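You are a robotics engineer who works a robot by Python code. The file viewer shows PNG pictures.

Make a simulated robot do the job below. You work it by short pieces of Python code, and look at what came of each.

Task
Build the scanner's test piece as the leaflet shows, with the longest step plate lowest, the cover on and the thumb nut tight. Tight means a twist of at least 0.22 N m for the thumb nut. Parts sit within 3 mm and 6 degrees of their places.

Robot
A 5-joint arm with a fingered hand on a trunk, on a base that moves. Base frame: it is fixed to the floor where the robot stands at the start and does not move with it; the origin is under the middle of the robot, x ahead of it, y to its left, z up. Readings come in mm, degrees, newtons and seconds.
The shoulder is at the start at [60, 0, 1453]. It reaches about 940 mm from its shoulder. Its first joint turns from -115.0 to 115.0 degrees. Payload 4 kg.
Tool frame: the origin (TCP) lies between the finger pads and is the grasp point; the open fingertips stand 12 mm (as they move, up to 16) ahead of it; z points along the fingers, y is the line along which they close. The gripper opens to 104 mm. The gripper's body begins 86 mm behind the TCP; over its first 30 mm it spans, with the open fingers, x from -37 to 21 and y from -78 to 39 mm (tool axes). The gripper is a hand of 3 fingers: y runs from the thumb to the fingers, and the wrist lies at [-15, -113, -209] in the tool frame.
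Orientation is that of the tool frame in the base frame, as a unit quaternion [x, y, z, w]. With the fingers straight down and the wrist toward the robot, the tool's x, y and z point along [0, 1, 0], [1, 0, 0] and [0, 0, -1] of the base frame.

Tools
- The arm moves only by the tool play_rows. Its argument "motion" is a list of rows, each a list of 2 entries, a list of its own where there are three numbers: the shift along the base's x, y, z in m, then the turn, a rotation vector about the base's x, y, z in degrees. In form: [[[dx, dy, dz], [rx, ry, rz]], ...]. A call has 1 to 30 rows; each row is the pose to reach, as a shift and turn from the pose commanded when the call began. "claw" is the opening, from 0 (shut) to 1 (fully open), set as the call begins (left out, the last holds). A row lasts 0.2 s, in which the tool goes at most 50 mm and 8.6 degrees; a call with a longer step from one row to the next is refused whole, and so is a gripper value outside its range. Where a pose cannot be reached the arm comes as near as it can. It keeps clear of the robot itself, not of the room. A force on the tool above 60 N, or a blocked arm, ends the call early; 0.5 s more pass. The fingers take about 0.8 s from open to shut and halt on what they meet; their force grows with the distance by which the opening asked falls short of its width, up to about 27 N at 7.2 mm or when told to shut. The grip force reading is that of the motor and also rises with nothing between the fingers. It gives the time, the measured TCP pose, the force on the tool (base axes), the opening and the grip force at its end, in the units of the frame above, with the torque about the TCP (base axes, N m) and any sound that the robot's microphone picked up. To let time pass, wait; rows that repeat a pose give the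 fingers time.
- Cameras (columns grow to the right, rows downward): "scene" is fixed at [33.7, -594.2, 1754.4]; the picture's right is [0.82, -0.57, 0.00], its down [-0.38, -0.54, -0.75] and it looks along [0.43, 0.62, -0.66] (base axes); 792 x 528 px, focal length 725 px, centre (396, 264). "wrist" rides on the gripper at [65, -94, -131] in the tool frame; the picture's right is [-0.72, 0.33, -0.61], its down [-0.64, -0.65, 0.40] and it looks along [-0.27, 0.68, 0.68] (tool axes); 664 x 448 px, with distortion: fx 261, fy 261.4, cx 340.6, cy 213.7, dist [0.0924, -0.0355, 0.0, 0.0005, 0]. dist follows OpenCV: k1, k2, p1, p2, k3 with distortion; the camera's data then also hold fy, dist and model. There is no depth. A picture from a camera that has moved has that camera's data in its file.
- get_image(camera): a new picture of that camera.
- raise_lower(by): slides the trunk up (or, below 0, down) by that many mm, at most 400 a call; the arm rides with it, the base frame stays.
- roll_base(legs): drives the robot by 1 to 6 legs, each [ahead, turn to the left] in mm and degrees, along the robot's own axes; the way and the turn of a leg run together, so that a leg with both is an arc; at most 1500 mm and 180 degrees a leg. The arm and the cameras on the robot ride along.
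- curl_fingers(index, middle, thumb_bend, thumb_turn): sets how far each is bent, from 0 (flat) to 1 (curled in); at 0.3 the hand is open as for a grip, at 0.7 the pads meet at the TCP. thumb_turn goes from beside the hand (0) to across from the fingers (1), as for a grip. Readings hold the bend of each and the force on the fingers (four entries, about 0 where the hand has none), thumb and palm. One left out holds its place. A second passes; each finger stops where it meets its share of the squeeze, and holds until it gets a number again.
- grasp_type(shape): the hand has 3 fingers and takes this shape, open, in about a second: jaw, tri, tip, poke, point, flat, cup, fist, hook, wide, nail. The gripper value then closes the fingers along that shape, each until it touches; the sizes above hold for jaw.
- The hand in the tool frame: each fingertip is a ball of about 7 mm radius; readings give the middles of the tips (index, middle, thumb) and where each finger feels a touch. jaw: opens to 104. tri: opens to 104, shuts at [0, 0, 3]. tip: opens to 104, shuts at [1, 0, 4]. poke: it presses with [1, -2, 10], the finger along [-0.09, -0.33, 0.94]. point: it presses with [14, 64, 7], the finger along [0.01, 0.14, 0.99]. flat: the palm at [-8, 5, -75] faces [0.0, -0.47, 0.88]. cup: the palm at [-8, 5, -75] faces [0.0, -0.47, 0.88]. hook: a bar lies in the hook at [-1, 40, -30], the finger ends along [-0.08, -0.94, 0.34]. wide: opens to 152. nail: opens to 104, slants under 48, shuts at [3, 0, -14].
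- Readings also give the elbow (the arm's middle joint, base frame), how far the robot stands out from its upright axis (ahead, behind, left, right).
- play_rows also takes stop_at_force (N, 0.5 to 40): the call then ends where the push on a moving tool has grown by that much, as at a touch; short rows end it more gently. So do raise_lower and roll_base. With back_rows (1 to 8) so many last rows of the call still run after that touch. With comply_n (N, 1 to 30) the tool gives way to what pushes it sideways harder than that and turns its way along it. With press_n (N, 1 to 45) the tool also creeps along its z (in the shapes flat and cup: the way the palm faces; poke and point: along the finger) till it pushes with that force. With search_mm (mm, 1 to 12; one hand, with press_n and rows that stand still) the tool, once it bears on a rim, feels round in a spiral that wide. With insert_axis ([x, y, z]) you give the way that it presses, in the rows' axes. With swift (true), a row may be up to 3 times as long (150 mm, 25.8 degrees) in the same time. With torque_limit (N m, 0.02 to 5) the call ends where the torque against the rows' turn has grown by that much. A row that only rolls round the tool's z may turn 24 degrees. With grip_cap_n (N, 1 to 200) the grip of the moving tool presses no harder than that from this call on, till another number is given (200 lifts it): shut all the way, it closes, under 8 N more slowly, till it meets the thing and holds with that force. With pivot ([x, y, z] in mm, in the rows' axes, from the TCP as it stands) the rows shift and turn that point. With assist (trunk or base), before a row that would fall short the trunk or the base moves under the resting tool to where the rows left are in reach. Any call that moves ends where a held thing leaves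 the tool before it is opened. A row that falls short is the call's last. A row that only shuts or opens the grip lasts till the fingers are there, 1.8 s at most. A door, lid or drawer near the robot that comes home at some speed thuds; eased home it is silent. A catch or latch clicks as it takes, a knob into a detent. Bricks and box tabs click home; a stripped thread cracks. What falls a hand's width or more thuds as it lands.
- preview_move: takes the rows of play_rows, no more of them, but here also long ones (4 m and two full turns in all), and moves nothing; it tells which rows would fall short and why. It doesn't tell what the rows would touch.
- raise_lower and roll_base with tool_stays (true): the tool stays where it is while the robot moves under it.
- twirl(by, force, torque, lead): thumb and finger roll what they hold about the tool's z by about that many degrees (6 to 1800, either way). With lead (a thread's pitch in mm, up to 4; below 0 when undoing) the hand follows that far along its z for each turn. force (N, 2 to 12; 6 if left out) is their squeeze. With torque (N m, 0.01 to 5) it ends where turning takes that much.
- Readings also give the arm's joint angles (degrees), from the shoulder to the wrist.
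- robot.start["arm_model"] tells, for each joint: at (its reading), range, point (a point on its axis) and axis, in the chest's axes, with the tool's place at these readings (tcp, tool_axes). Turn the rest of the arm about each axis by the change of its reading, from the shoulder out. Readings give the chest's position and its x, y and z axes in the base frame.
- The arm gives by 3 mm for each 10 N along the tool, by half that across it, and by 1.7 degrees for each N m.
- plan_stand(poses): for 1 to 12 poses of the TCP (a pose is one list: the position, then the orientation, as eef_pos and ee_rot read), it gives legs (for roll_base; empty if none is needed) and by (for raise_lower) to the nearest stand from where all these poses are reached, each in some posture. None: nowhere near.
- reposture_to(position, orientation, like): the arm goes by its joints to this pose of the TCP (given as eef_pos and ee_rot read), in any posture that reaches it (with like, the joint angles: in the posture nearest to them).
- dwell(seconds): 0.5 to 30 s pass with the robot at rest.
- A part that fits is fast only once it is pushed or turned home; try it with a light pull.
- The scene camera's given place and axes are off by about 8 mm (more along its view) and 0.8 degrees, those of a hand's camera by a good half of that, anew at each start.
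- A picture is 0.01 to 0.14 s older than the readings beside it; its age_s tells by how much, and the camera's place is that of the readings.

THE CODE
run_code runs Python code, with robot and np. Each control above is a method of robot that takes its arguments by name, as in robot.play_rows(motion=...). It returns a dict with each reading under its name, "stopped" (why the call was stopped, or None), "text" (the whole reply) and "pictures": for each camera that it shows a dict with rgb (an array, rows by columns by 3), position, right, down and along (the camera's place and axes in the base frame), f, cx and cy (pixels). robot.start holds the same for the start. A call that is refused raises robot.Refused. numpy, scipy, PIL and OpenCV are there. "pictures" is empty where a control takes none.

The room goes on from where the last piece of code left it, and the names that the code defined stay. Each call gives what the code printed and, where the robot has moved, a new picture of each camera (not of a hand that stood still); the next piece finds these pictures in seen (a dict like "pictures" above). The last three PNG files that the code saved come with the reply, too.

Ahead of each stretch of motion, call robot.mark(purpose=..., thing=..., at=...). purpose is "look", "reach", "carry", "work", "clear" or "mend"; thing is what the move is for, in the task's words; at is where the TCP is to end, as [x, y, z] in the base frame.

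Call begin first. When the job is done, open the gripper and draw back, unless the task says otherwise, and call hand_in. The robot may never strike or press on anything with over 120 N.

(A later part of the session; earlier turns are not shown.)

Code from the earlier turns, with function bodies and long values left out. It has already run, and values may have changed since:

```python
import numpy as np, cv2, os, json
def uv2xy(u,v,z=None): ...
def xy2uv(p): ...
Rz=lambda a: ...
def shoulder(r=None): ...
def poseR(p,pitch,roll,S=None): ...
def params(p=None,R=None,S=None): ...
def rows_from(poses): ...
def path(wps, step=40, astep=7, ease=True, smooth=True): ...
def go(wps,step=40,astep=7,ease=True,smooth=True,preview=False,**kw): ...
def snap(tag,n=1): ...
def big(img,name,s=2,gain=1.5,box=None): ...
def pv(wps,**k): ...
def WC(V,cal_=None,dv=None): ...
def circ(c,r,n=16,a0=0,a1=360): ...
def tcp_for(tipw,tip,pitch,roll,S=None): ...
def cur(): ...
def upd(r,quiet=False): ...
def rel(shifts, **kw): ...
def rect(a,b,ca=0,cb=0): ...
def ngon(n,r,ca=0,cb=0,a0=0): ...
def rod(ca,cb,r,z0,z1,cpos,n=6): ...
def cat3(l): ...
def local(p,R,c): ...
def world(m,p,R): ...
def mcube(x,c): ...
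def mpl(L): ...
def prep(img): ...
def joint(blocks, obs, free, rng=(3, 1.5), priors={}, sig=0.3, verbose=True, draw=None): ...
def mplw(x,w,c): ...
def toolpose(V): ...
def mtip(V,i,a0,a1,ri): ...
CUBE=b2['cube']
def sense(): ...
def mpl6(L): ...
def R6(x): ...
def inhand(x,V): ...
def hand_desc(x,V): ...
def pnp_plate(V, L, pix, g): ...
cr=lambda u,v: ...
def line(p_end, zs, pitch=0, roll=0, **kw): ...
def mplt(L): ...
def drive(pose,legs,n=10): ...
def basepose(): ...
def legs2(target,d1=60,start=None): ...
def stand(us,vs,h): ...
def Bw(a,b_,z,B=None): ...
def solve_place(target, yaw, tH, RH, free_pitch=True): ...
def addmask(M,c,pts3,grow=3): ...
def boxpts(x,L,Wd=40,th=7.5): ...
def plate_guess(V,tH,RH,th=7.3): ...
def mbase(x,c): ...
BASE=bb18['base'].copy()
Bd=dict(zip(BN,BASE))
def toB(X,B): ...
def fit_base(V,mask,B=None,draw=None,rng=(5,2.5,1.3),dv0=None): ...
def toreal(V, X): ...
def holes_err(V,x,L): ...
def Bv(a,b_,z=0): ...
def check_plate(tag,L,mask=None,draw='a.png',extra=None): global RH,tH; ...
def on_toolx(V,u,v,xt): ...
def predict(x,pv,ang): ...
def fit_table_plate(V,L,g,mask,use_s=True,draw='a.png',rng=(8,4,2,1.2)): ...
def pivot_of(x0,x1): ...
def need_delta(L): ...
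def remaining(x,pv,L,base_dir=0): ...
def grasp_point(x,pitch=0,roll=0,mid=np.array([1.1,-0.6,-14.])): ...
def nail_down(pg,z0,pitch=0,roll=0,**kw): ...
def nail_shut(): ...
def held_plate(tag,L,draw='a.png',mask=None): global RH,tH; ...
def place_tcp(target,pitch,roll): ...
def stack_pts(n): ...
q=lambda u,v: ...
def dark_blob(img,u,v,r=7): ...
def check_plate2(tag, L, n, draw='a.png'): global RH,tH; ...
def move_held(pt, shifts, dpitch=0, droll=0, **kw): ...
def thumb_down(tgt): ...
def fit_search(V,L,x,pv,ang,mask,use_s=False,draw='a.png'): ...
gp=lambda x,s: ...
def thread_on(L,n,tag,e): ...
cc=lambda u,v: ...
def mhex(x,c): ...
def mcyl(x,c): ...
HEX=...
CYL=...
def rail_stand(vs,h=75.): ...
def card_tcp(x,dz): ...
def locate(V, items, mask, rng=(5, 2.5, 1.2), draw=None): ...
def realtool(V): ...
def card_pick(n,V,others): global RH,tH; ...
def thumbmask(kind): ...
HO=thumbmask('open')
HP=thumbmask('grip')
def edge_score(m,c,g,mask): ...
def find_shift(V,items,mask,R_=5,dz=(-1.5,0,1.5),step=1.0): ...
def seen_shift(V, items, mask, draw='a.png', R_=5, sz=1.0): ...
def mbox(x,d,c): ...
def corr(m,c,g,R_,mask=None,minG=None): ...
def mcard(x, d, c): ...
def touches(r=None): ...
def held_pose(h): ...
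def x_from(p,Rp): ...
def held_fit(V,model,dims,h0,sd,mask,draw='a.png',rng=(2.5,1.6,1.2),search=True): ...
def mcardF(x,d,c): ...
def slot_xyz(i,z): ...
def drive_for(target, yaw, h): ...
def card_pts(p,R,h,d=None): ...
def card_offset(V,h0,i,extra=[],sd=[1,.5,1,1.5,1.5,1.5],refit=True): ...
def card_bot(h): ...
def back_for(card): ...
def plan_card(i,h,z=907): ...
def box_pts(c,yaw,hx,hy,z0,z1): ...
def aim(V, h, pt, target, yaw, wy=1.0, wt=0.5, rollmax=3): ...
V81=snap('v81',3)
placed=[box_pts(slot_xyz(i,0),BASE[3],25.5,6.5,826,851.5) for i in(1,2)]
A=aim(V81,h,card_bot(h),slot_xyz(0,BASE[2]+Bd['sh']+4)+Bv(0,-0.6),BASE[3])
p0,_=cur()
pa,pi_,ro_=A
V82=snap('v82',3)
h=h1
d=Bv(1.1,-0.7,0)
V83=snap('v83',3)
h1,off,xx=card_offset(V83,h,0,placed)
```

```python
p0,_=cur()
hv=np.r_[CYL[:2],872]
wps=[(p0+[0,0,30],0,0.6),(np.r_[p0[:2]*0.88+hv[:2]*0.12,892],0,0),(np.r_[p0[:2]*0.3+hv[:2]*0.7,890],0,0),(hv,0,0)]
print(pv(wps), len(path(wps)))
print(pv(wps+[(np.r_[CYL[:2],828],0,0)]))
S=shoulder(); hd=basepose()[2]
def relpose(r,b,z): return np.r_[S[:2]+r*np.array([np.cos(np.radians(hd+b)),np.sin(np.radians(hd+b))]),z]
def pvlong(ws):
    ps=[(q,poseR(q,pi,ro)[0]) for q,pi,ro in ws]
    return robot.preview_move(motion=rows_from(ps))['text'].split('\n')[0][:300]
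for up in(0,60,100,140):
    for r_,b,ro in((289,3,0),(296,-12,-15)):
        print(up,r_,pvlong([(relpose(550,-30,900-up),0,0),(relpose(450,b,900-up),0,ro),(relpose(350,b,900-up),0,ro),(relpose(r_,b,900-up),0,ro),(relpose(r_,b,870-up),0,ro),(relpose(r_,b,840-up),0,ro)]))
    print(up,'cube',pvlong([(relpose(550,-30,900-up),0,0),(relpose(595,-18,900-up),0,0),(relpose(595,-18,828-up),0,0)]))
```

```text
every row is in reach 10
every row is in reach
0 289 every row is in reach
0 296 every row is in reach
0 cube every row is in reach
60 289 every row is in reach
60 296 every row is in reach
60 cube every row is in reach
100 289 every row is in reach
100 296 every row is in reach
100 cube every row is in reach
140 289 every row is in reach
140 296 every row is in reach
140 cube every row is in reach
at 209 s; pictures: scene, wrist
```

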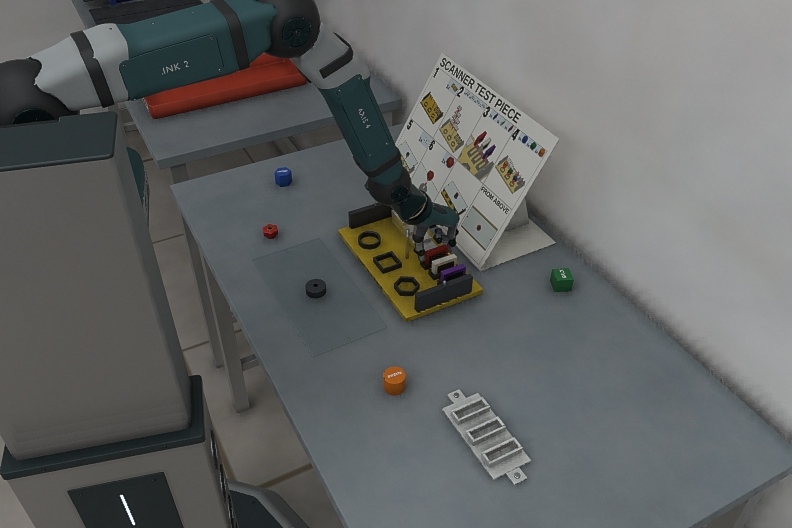

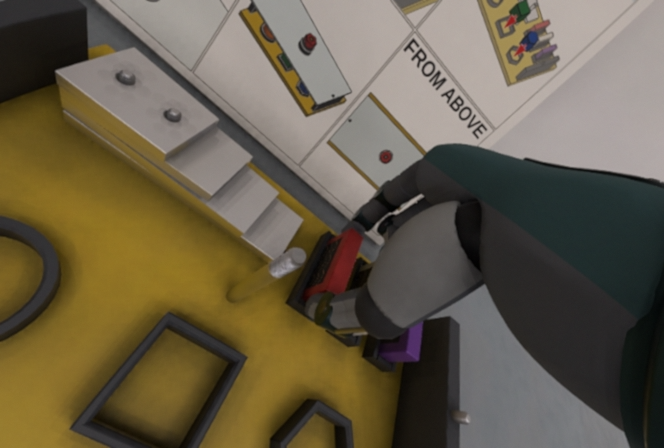

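```python
robot.mark(purpose='clear',thing='red card',at=[float(x) for x in p0+[0,0,45]])
r=rel([[0,0,0]]*2,claw=0.6)
p0,_=cur()
robot.mark(purpose='reach',thing='orange cylinder block',at=[489,56,828])
wps=[(p0+[0,0,30],0,0.6),(np.r_[p0[:2]*0.88+hv[:2]*0.12,892],0,0),(np.r_[p0[:2]*0.3+hv[:2]*0.7,890],0,0),(hv,0,0)]
go(wps,claw=0.58,step=35)
V84=snap('v84',3)
s=seen_shift(V84,[(mcyl,CYL)],HO,R_=7)
p,R=toolpose(V84); print(p,cur()[0]); top=np.r_[CYL[:2],CYL[2]+CYL[4]]; ct=R.T@(top+s-p); print('top in tool',ct)
```

```text
t 209.6 pos [733.27 259.37 841.79] uv [699.2  340.71] pitch/roll/az [-0.18  1.21 -5.8 ] yawY -6.8 F [0.6, 0.1, 0.2] T [-0.02, -0.01, -0.01] w 60.6 g 0.1 stop None
t 212.6 pos [489.42  55.86 871.68] uv [479.95 110.91] pitch/roll/az [  0.21   0.39 -36.11] yawY -36.4 F [-0.2, 0.3, 0.2] T [0.02, -0.03, 0.0] w 61.8 g 0.0 stop None
s [-1.01 -1.43  1.05] sd [0.1  0.21 0.34]
[('v84w', 40, 0.1)]
[489.64  55.84 871.74] [489.42  55.86 871.68]
top in tool [-2.41 -0.42 40.38]
at 213 s; pictures: scene, wrist, a.png
```

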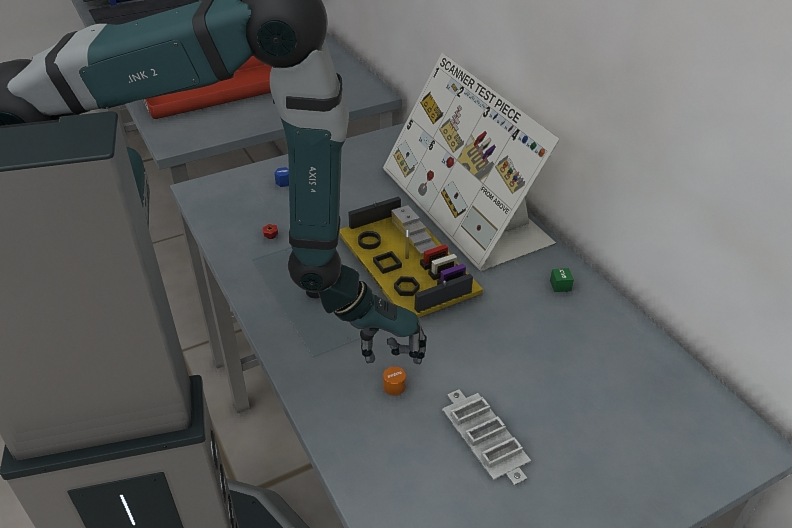

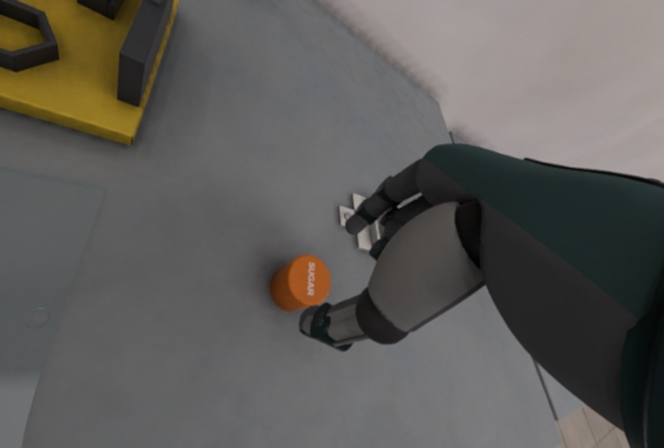

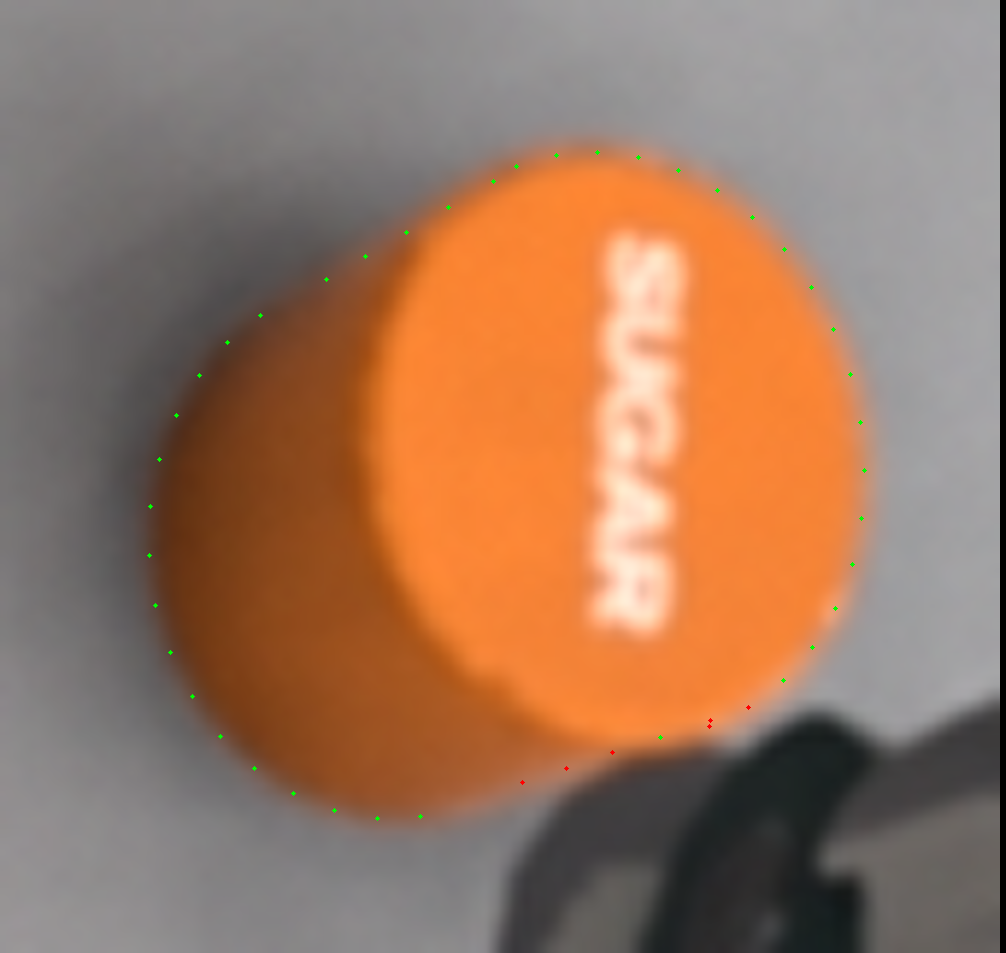

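```python
dd=R@(ct-[0,-0.8,-2.0]); p0,_=cur()
go([(p0+dd*[1,1,0.5],0,0),(p0+dd,0,0)],step=20,claw=0.5)
V85=snap('v85',3)
s=seen_shift(V85,[(mcyl,CYL)],HO|HP,R_=7)
p,R=toolpose(V85); print(p,cur()[0]); ct=R.T@(top+s-p); print('top in tool',ct)
```

```text
t 213.8 pos [487.92  54.82 830.42] uv [478.58 109.7 ] pitch/roll/az [ -0.42   0.18 -36.21] yawY -36.4 F [-0.6, 0.3, -0.4] T [-0.02, -0.06, 0.0] w 51.0 g 0.1 stop None
s [-1.02 -0.79  1.09] sd [0.12 0.21 0.28]
[('v85w', 34, 0.1)]
[487.54  55.56 830.76] [487.92  54.82 830.42]
top in tool [-0.23  0.84 -0.62]
at 214 s; pictures: scene, wrist, a.png
```

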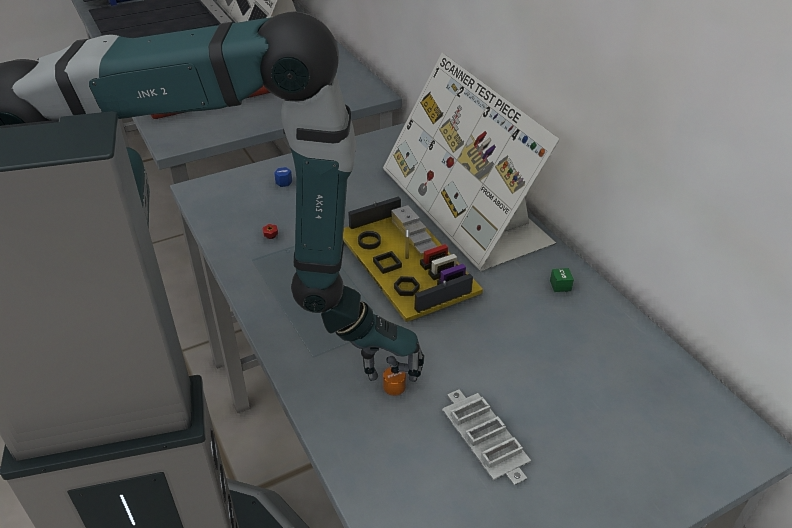

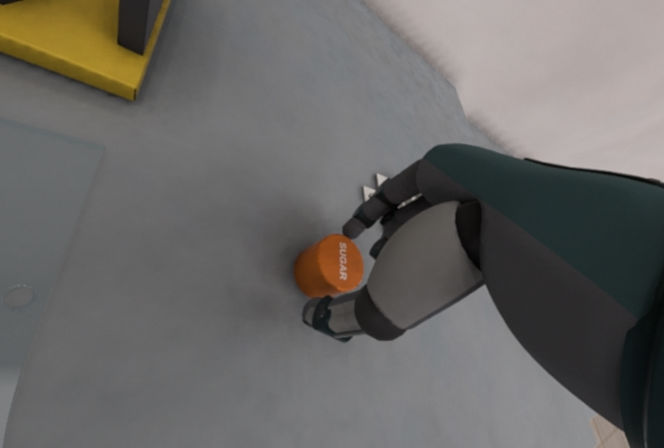

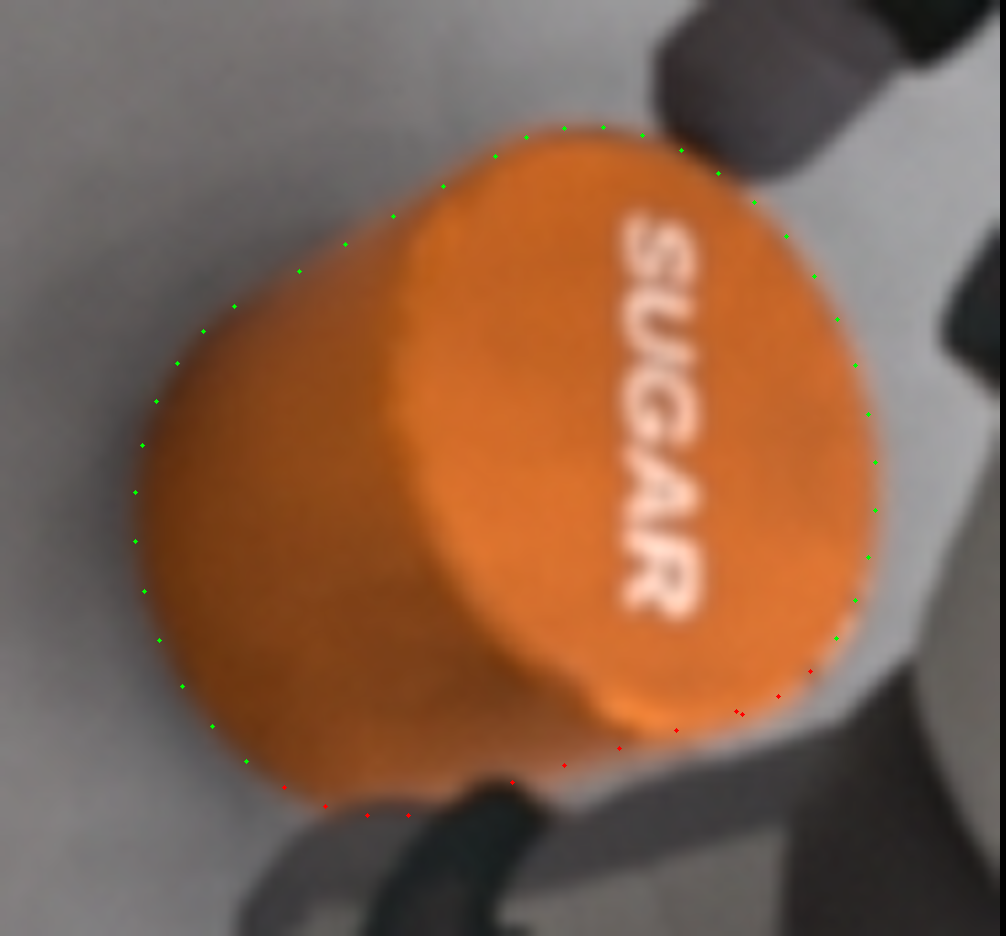

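```python
dd=R@np.array([0,1.0,2.0])
r=rel([dd]*4,claw=0,grip_cap_n=10)
V86=snap('v86',3)
def mcylF(x,d,c):
    # x: top centre, yaw, tilts; d: radius, height
    R=R6(x);cp=local(x[:3],R,c); l=[]
    Pn,Tn=circ([0,0,0],d[0],40); F=((cp[:2]-Pn[:,:2])*Pn[:,:2]).sum(1)>0; l.append((Pn,Tn,~F))
    Pn,Tn=circ([0,0,-d[1]],d[0],40); l.append((Pn,Tn,F))
    l.append(rod(0,0,d[0],-d[1],0,cp,6)); return world(cat3(l),x[:3],R)
DCY=[CYL[3],CYL[4]]
t=touches(); yc=(t[0][1]+t[2][1])/2; print(yc, t[0][1]-t[2][1])
h=np.array([0,yc,-2.6,0,0,0.])
h1=held_fit(V86,mcylF,DCY,h,[1.5,.5,1.5,.7,.7,.01],HP,draw='a.png',search=True)
```

```text
t 215.0 pos [488.36  54.88 826.26] uv [479.01 109.81] pitch/roll/az [ -0.42   0.25 -36.13] yawY -36.5 F [-0.4, 0.6, -0.6] T [0.0, 0.03, 0.02] w 32.4 g 9.6 stop None
   ['mean force: [0.01, -0.07, 0.27]', 'touch: [[0.4, 18.6, 4.2], -, [-1.0, -19.4, 3.1]]']
-0.3999999999999986 38.0
h [-0.8  -0.98 -2.77  0.18  0.02 -0.  ] sd [0.19 0.28 0.26 0.57 0.4  0.01]
[('v86w', 34, 0.1)]
at 215 s; pictures: scene, wrist, a.png
```

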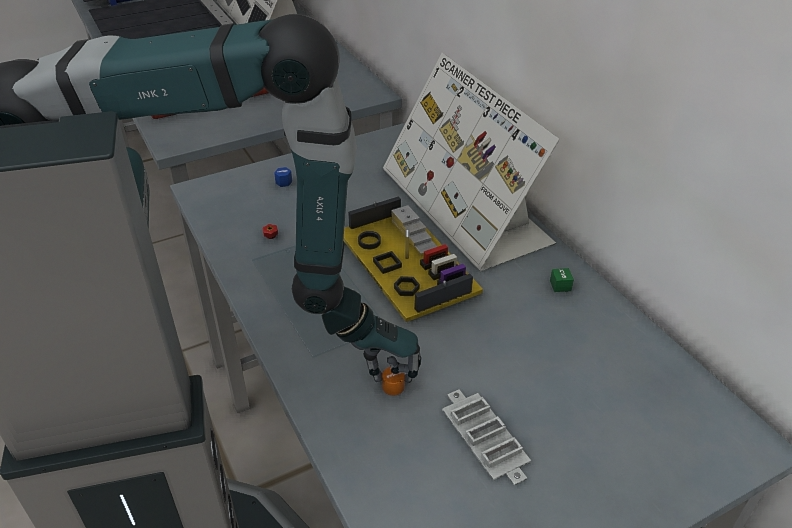

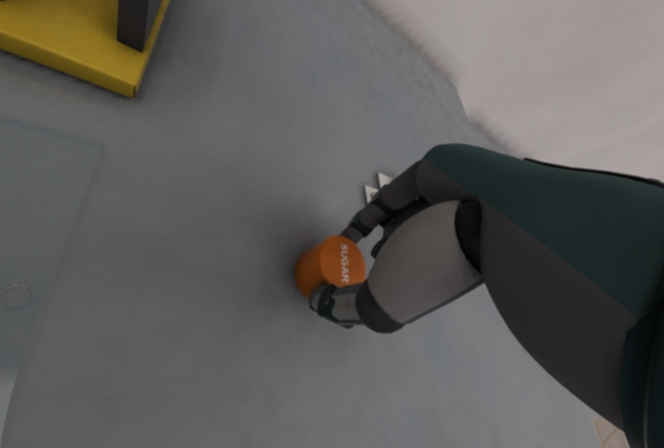

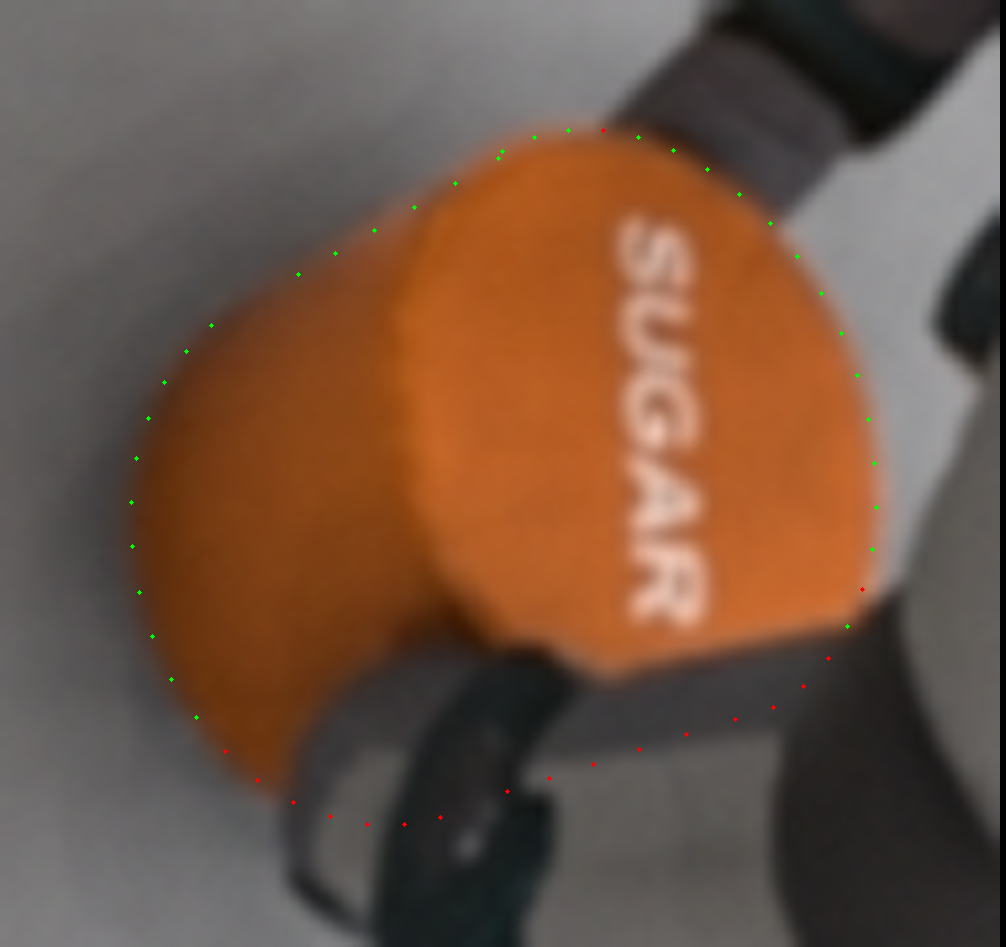

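```python
h=h1.copy()
def bot_of(h,H):
    t,Rh=held_pose(h); return t+Rh@[0,0,-H]
SOCK={'round':Bw(Bd['sa'],Bd['rb'],BASE[2]+Bd['sh']),'square':Bw(Bd['sa'],0,BASE[2]+Bd['sh']),'hex':Bw(Bd['sa'],Bd['hb2'],BASE[2]+Bd['sh'])}
print(SOCK)
p0,_=cur(); pi0,ro0,_=params()
tg=tcp_for(SOCK['round']+[0,-1.2,12],bot_of(h,DCY[1]),pi0,ro0)
wps=[(p0+[0,0,22],pi0,ro0),(np.r_[p0[:2]*0.9+tg[:2]*0.1,885],pi0,ro0),(np.r_[p0[:2]*0.15+tg[:2]*0.85,890],pi0,ro0),(tg+[0,0,10],pi0,ro0),(tg,pi0,ro0)]
print(tg,pv(wps,step=32))
robot.mark(purpose='carry',thing='orange cylinder block',at=[float(x) for x in tg-[0,0,24]])
go(wps,step=32)
V87=snap('v87',3)
placed=[box_pts(slot_xyz(i,0),BASE[3],25.5,6.5,826,851.5) for i in(0,1,2)]
def block_offset(V,h0,model,dims,H,rad,sock,extra,sd=[1,.5,1,1,1,1],mask=None,dv0=None):
    mask=HP if mask is None else mask
    h1=held_fit(V,model,dims,h0,sd,mask,draw='a.png',search=False)
    p,R=toolpose(V); c=WC(V); t,Rh=held_pose(h1)
    pts=np.array([p+R@(t+Rh@[rad*np.cos(a),rad*np.sin(a),z]) for a in np.arange(0,6.28,0.4) for z in(0,-H)])
    M=addmask(mask,c,pts)
    for q in stack_pts(4)+extra:
        if ((q-c['position'])@c['along']).min()>15: M=addmask(M,c,q)
    fit_base(V,M,draw='b.png',dv0=dv0)
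    pr,Rr=realtool(V); Rc=Rr@Rh; top=pr+Rr@t; bot=top+Rc@[0,0,-H]
    x=x_from(top,Rc); s=toB(sock,BASE)
    print('top-sock',toB(top,BASE)-s,'bot-sock',toB(bot,BASE)-s,'yaw',x[3]-BASE[3],'tilt',x[4:])
    return h1,toB(bot,BASE)-s,x
h1,off,xx=block_offset(V87,h,mcylF,DCY,DCY[1],19,SOCK['round'],placed,sd=[1,.5,1,1,1,.01])
```

```text
{'round': array([656.92, 388.94, 827.03]), 'square': array([647.85, 309.66, 827.03]), 'hex': array([638.77, 230.41, 827.03])}
[658.11 388.61 867.67] every row is in reach
t 218.4 pos [657.27 386.14 869.94] uv [609.33 458.06] pitch/roll/az [-0.31  0.13  6.91] yawY 6.7 F [0.1, -0.7, -0.4] T [-0.01, 0.01, -0.02] w 30.7 g 10.2 stop None
   ['touch: [[0.0, 17.7, 4.1], -, [-1.3, -19.9, 3.8]]']
h [-0.48 -1.34 -3.15  0.84 -0.35  0.  ] sd [0.21 0.33 0.3  0.77 0.48 0.01]
[('v87w', 32, 0.15)]
dv_v87 [ 1.1   1.41 -0.02  0.   -0.13  0.07] sd [0.22 0.24 0.14 0.06 0.05 0.03]
[('v87w', 138, 0.1)]
top-sock [-0.77 -4.9  45.89] bot-sock [-1.38 -5.18 14.48] yaw 13.29031767585479 tilt [-0.37  1.16]
at 218 s; pictures: scene, wrist, a.png, b.png
```

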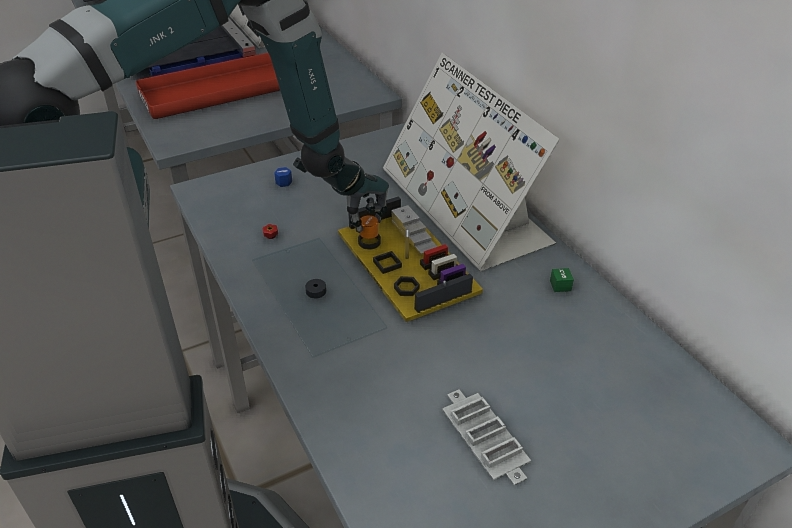

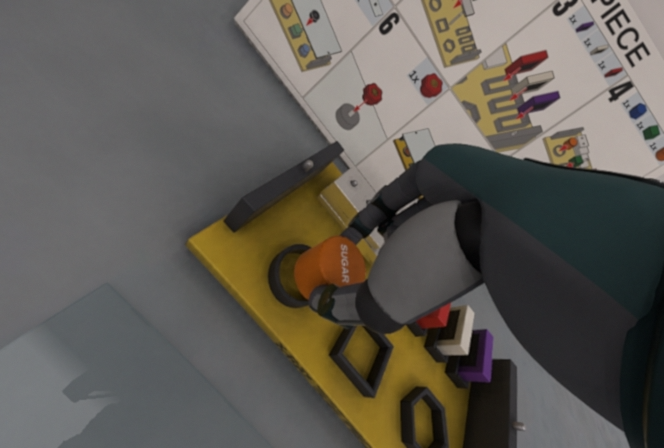

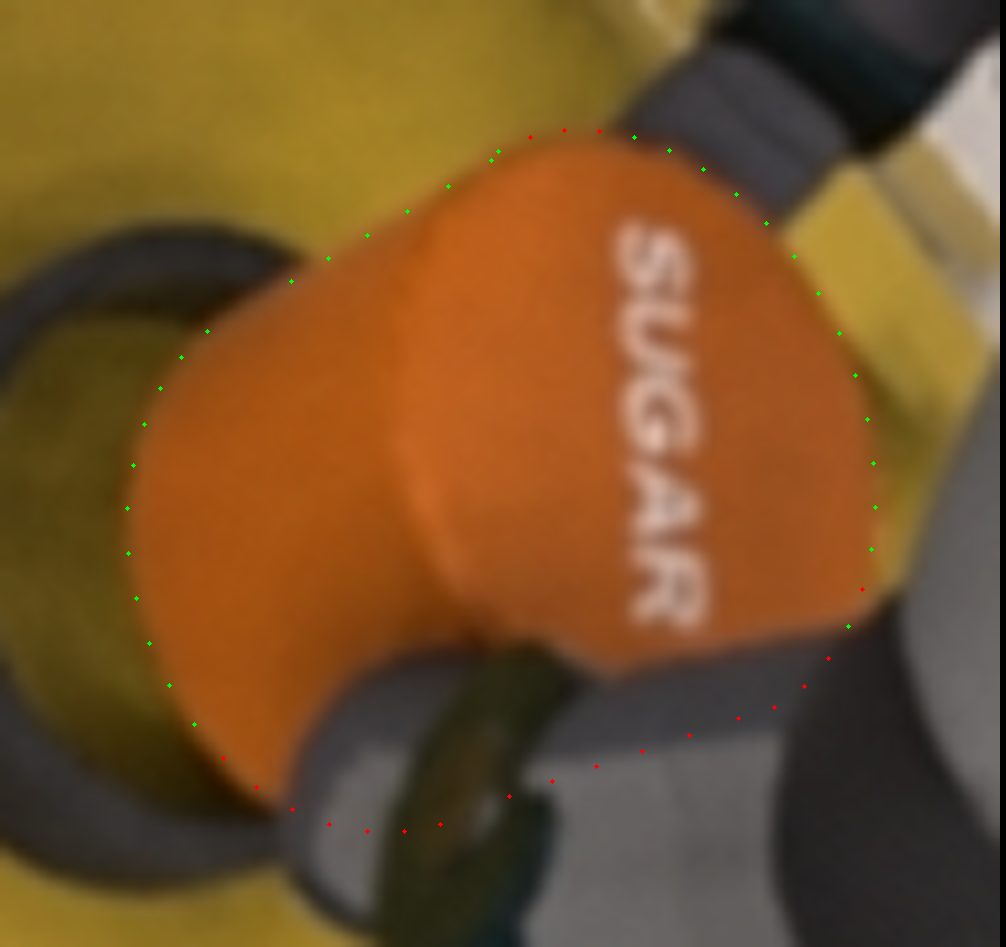

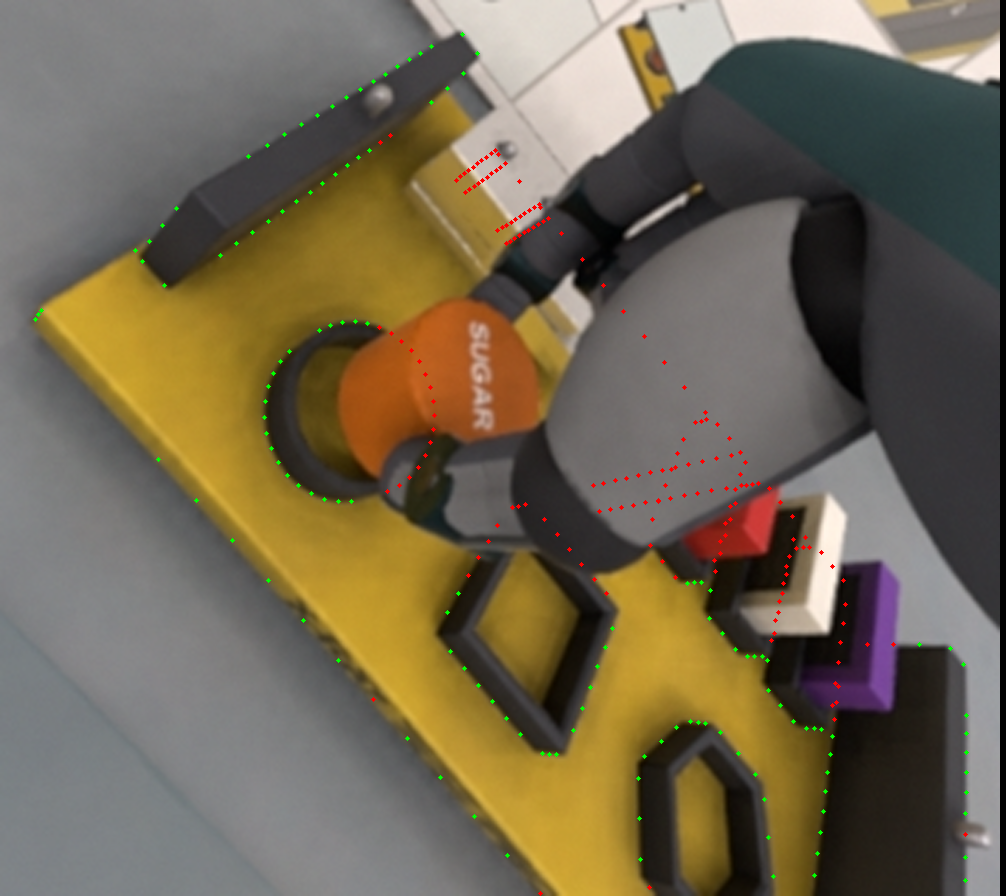

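```python
h=h1.copy(); h[3]=0.4
d=Bv(1.2,4.4,0)
move_held(bot_of(h,DCY[1]),[d*0.6+[0,0,-3],d+[0,0,-8],d+[0,0,-10.5]])
V88=snap('v88',3)
h1,off,xx=block_offset(V88,h,mcylF,DCY,DCY[1],19,SOCK['round'],placed,sd=[1,.5,1,1,1,.01])
```

```text
t 219.3 pos [659.81 391.72 859.69] uv [611.22 463.9 ] pitch/roll/az [-0.33  0.18  7.44] yawY 7.2 F [-0.1, 0.5, -0.8] T [-0.01, -0.03, 0.02] w 30.7 g 10.2 stop None
   ['touch: [[0.0, 18.2, 3.8], -, [-1.5, -19.9, 3.1]]']
h [-0.28 -1.63 -3.43  0.8  -0.59  0.  ] sd [0.2  0.31 0.27 0.73 0.47 0.01]
[('v88w', 35, 0.17)]
dv_v88 [ 1.51  1.35 -0.46 -0.02 -0.11  0.07] sd [0.21 0.23 0.15 0.06 0.05 0.03]
[('v88w', 133, 0.12)]
top-sock [ 0.28  0.66 36.16] bot-sock [-0.3   0.27  4.75] yaw 13.775796087762894 tilt [-0.58  1.13]
at 219 s; pictures: scene, wrist, a.png, b.png
```

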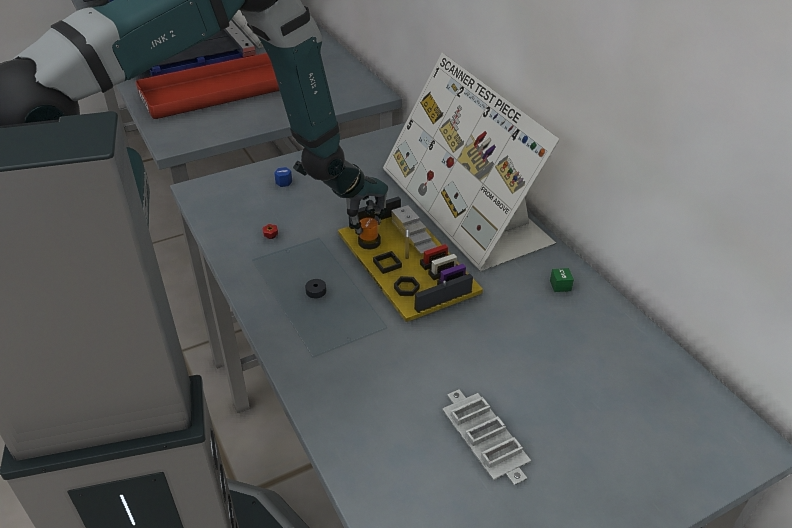

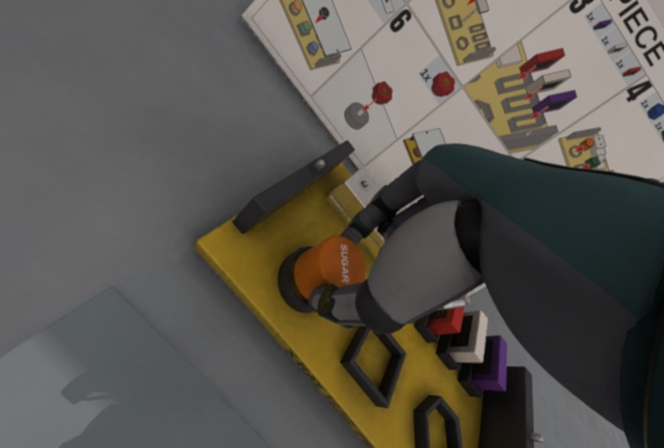

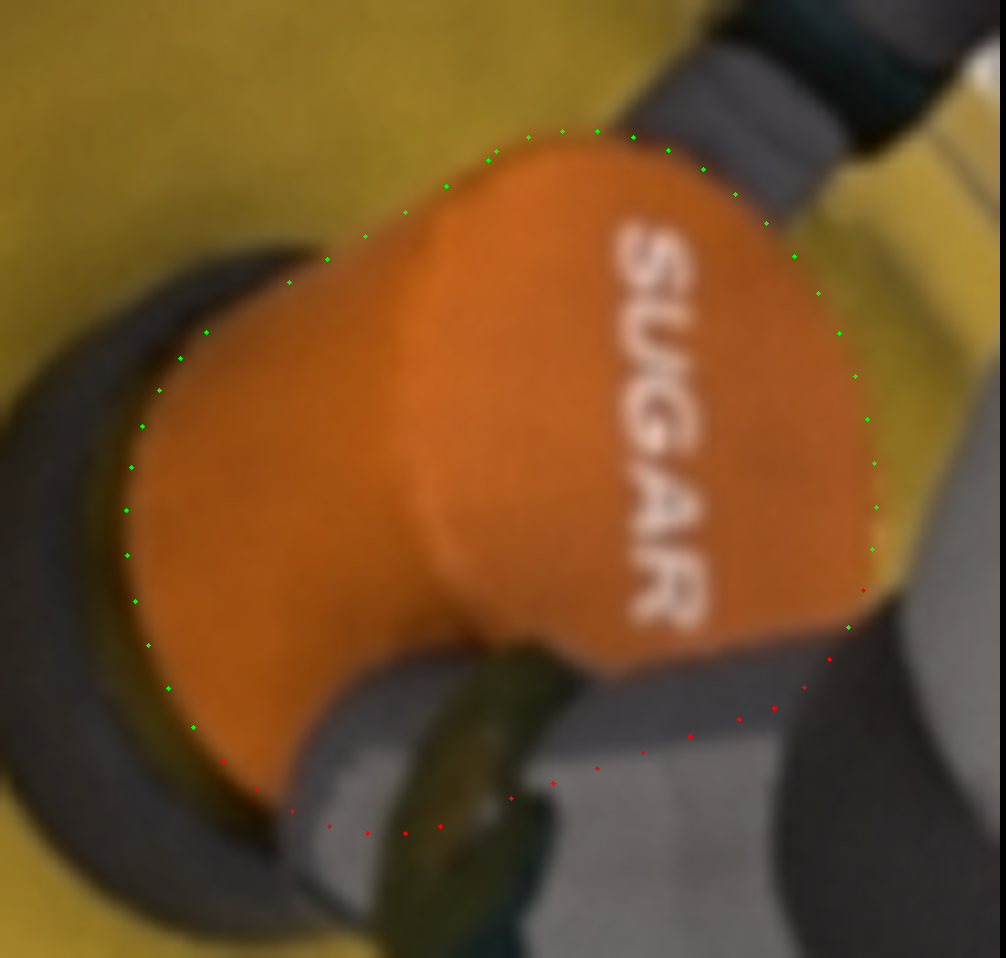

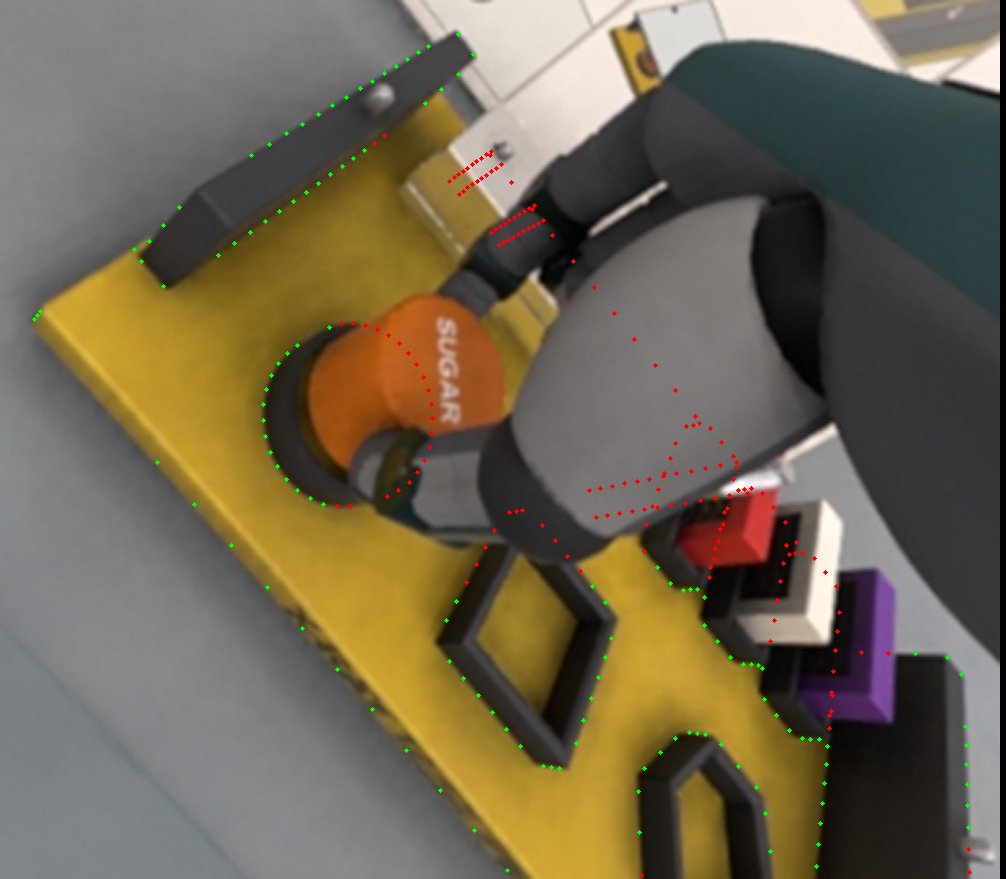

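```python
h=h1.copy()
d=Bv(0.1,-0.6,0)
r=move_held(bot_of(h,DCY[1]),[d+[0,0,-z] for z in(3,6,9,12,15,17,18.5,19.5)],stop_at_force=3.5)
V89=snap('v89',3)
h1,off,xx=block_offset(V89,h,mcylF,DCY,DCY[1],19,SOCK['round'],placed,sd=[1,.5,1,1,1,.01])
```

```text
t 221.7 pos [660.75 389.39 841.96] uv [612.42 461.69] pitch/roll/az [-0.18 -0.05  7.23] yawY 7.2 F [-0.1, 1.1, 1.7] T [-0.03, -0.07, 0.03] w 30.8 g 9.9 stop stopped in row 8: the force on the tool changed by as much as was asked; the commanded pose now lies on the row's line, as far along as the tool got
   ['touch: [[-0.1, 17.0, 4.3], -, [-0.8, -20.8, 3.1]]', "stopped in row 8: the force on the tool changed by as much as was asked; the commanded pose now lies on the row's line, as far along as the tool got"]
h [-0.46 -1.7  -3.76  0.49 -0.69 -0.  ] sd [0.27 0.42 0.46 0.81 0.83 0.01]
[('v89w', 23, 0.29)]
dv_v89 [-0.64  1.1  -1.19  0.02 -0.22  0.1 ] sd [0.18 0.21 0.13 0.06 0.05 0.03]
[('v89w', 127, 0.1)]
top-sock [ 1.09 -0.11 18.24] bot-sock [  0.76  -0.54 -13.17] yaw 13.731144713210265 tilt [-0.71  0.68]
at 222 s; pictures: scene, wrist, a.png, b.png
```

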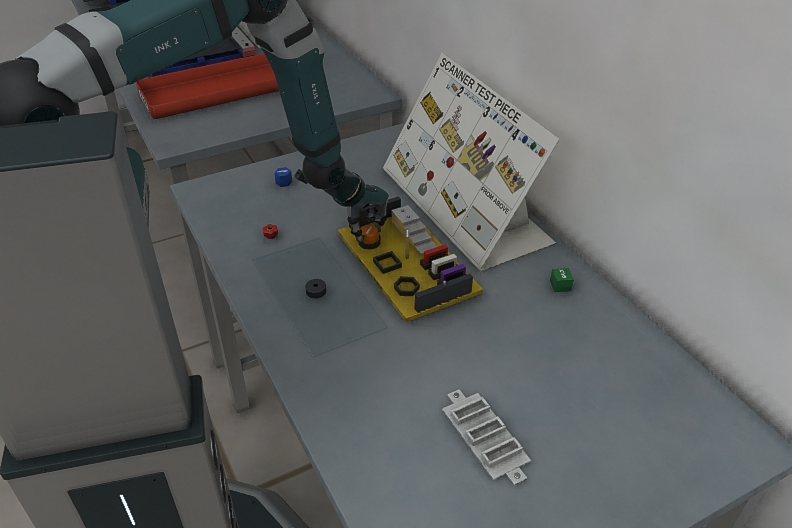

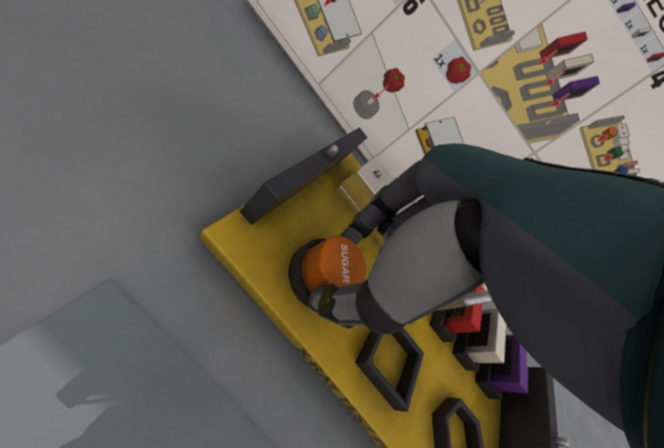

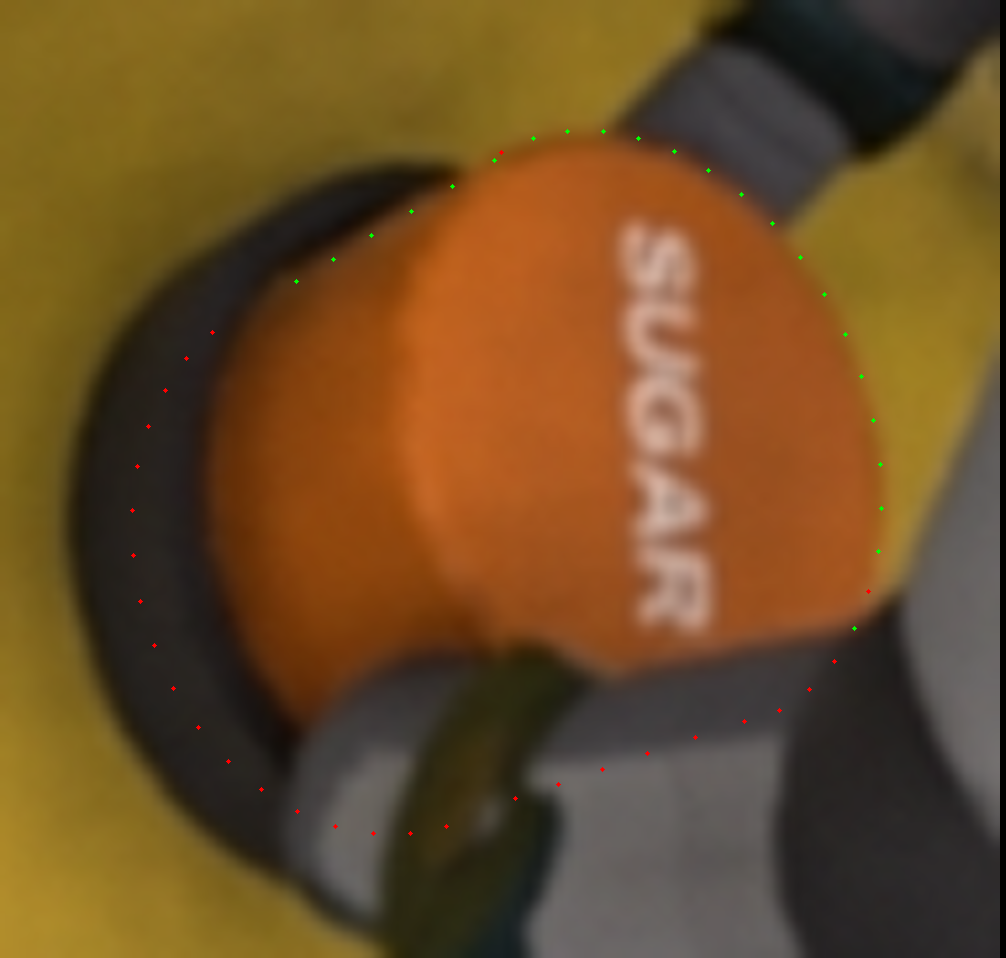

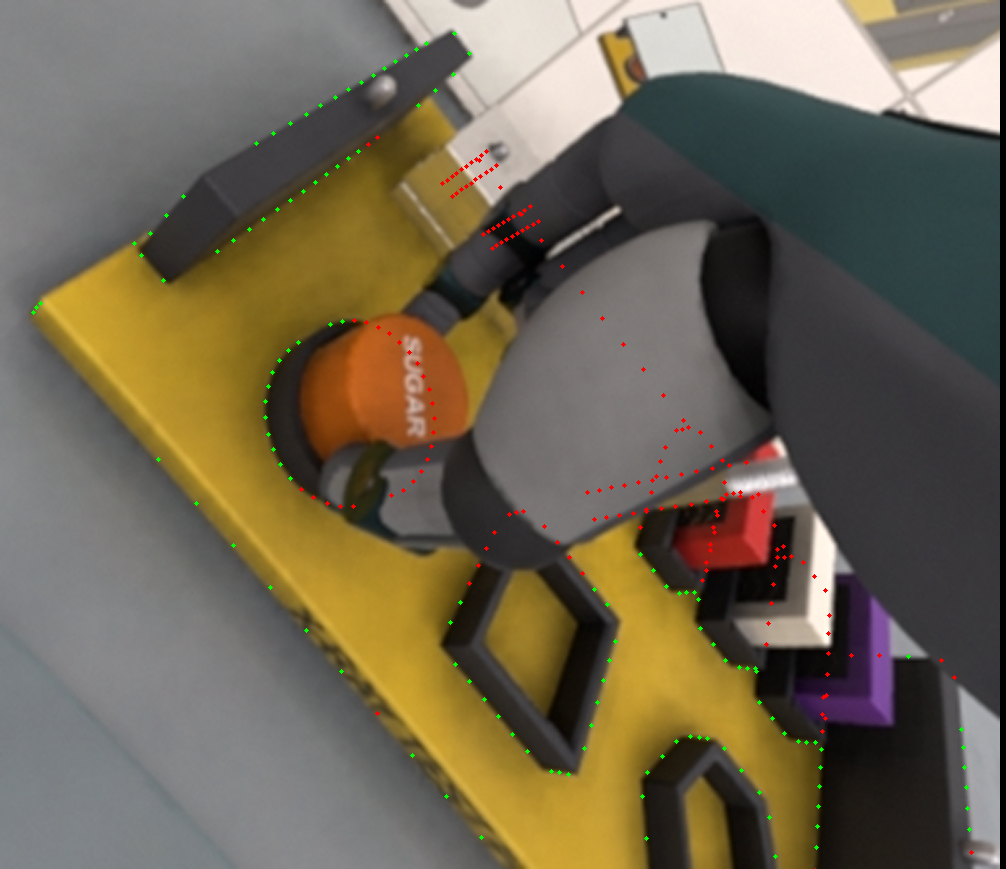

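```python
print(CUBE,HEX)
def mismatch(S2):
    S=np.r_[S2,1325]; out=[]
    for P,yaw,sock,m in((CUBE,CUBE[3],SOCK['square'],90),(HEX,HEX[3],SOCK['hex'],60)):
        b0=poseR(np.r_[P[:2],830],0,0,S)[1]; b1=poseR(sock,0,0,S)[1]
        out.append(((yaw+b1-b0-BASE[3]+m/2)%m-m/2,(yaw-b0+m/2)%m-m/2,np.linalg.norm(sock[:2]-S2)))
    return np.round(out,1).tolist()
for u_,v_ in((320,365),(315,365),(325,365),(320,358),(320,372)): print(u_,v_,mismatch(uv2xy(u_,v_)))
tA=stand(322,363,-2); print(tA,basepose())
for d1 in(20,40,60,90):
    L=legs2(tA,d1); tr=drive(basepose(),L)
    p0,_=cur(); b=basepose(); loc=Rz(-b[2])@(p0-np.r_[b[:2],0])
    hp=np.array([xy2uv((np.r_[t[:2],0]+Rz(t[2])@loc)[:2]) for t in tr])
    print(np.round(L,1).tolist(), np.round(hp[::3]).tolist())
```

```text
[899.73  78.06 801.67 -28.9   16.77  30.46] [624.21 701.38 801.41  68.42  17.04  29.91]
320 365 [[-2.6, -2.8, 289.1], [0.2, 15.6, 295.5]]
315 365 [[-2.7, -2.9, 294.1], [1.0, 16.1, 300.4]]
325 365 [[-2.4, -2.6, 284.1], [-0.6, 15.0, 290.7]]
320 358 [[-1.8, -3.4, 289.5], [1.1, 15.1, 294.1]]
320 372 [[-3.3, -2.1, 288.8], [-0.7, 16.0, 297.1]]
[301.68 333.08  -8.5 ] [ 98.7  249.7   68.87]
[[20.0, -22.2], [211.6, -55.2]] [[612.0, 462.0], [634.0, 403.0], [649.0, 342.0], [656.0, 280.0], [672.0, 180.0], [664.0, 60.0], [623.0, -53.0]]
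[[40.0, -28.7], [192.8, -48.7]] [[612.0, 462.0], [640.0, 390.0], [657.0, 314.0], [663.0, 237.0], [669.0, 141.0], [656.0, 37.0], [617.0, -62.0]]
[[60.0, -376.6], [-1108.9, 299.2]] [[612.0, 462.0], [59.0, -314.0], [-439.0, 498.0], [503.0, 640.0], [322.0, 567.0], [-162.0, 220.0], [183.0, -265.0]]
[[90.0, -377.1], [-1112.7, 299.7]] [[612.0, 462.0], [65.0, -312.0], [-431.0, 495.0], [506.0, 635.0], [325.0, 566.0], [-161.0, 221.0], [183.0, -265.0]]
at 222 s; pictures: none, as the robot has not moved
```

```python
print(mismatch(uv2xy(326,354)))
tA=stand(326,354,-5); L=legs2(tA,30); print(L)
assert abs(L[0][1])<60 and 100<L[1][0]<260 and abs(L[1][1])<80
p0,_=cur()
robot.mark(purpose='clear',thing='orange cylinder block',at=[float(x) for x in p0+[0,0,75]])
r=rel([[0,0,0]]*2,claw=0.48)
p0,_=cur()
go([(p0+[0,0,30],0,0),(np.r_[p0[:2],918],0,0)],step=30)
V90=snap('v90',2)
robot.mark(purpose='reach',thing='green cube block',at=[900,78,829])
upd(robot.roll_base(legs=L))
print(basepose(),xy2uv(shoulder()[:2]),mismatch(shoulder()[:2]))
V91=snap('v91',2)
big(V90['w']['rgb'],'b.png')
```

```text
[[-1.1, -3.6, 283.9], [0.7, 14.2, 287.5]]
[[30.0, -26.414510562204754], [204.2358532417772, -53.953360407055214]]
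t 222.6 pos [660.73 389.38 841.57] uv [612.41 461.67] pitch/roll/az [-0.27 -0.06  7.22] yawY 7.2 F [-0.1, -0.3, 0.7] T [0.01, -0.02, -0.04] w 47.2 g 0.1 stop None
t 223.9 pos [660.28 391.16 917.29] uv [611.75 463.39] pitch/roll/az [-0.08  0.11  7.42] yawY 7.2 F [0.4, 0.8, 0.1] T [0.02, 0.04, -0.01] w 50.1 g 0.0 stop None
t 228.1 pos [ 538.49 -198.9   917.72] uv [ 557.55 -136.67] pitch/roll/az [ -0.04   0.22 -72.86] yawY -73.0 F [0.2, 0.5, -0.7] T [0.03, -0.03, 0.01] w 50.1 g 0.0 stop None
[304.65 328.   -11.02] [324.69 356.78] [[-1.5, -3.4, 285.0], [0.5, 14.5, 289.3]]
at 228 s; pictures: scene, wrist, b.png
```

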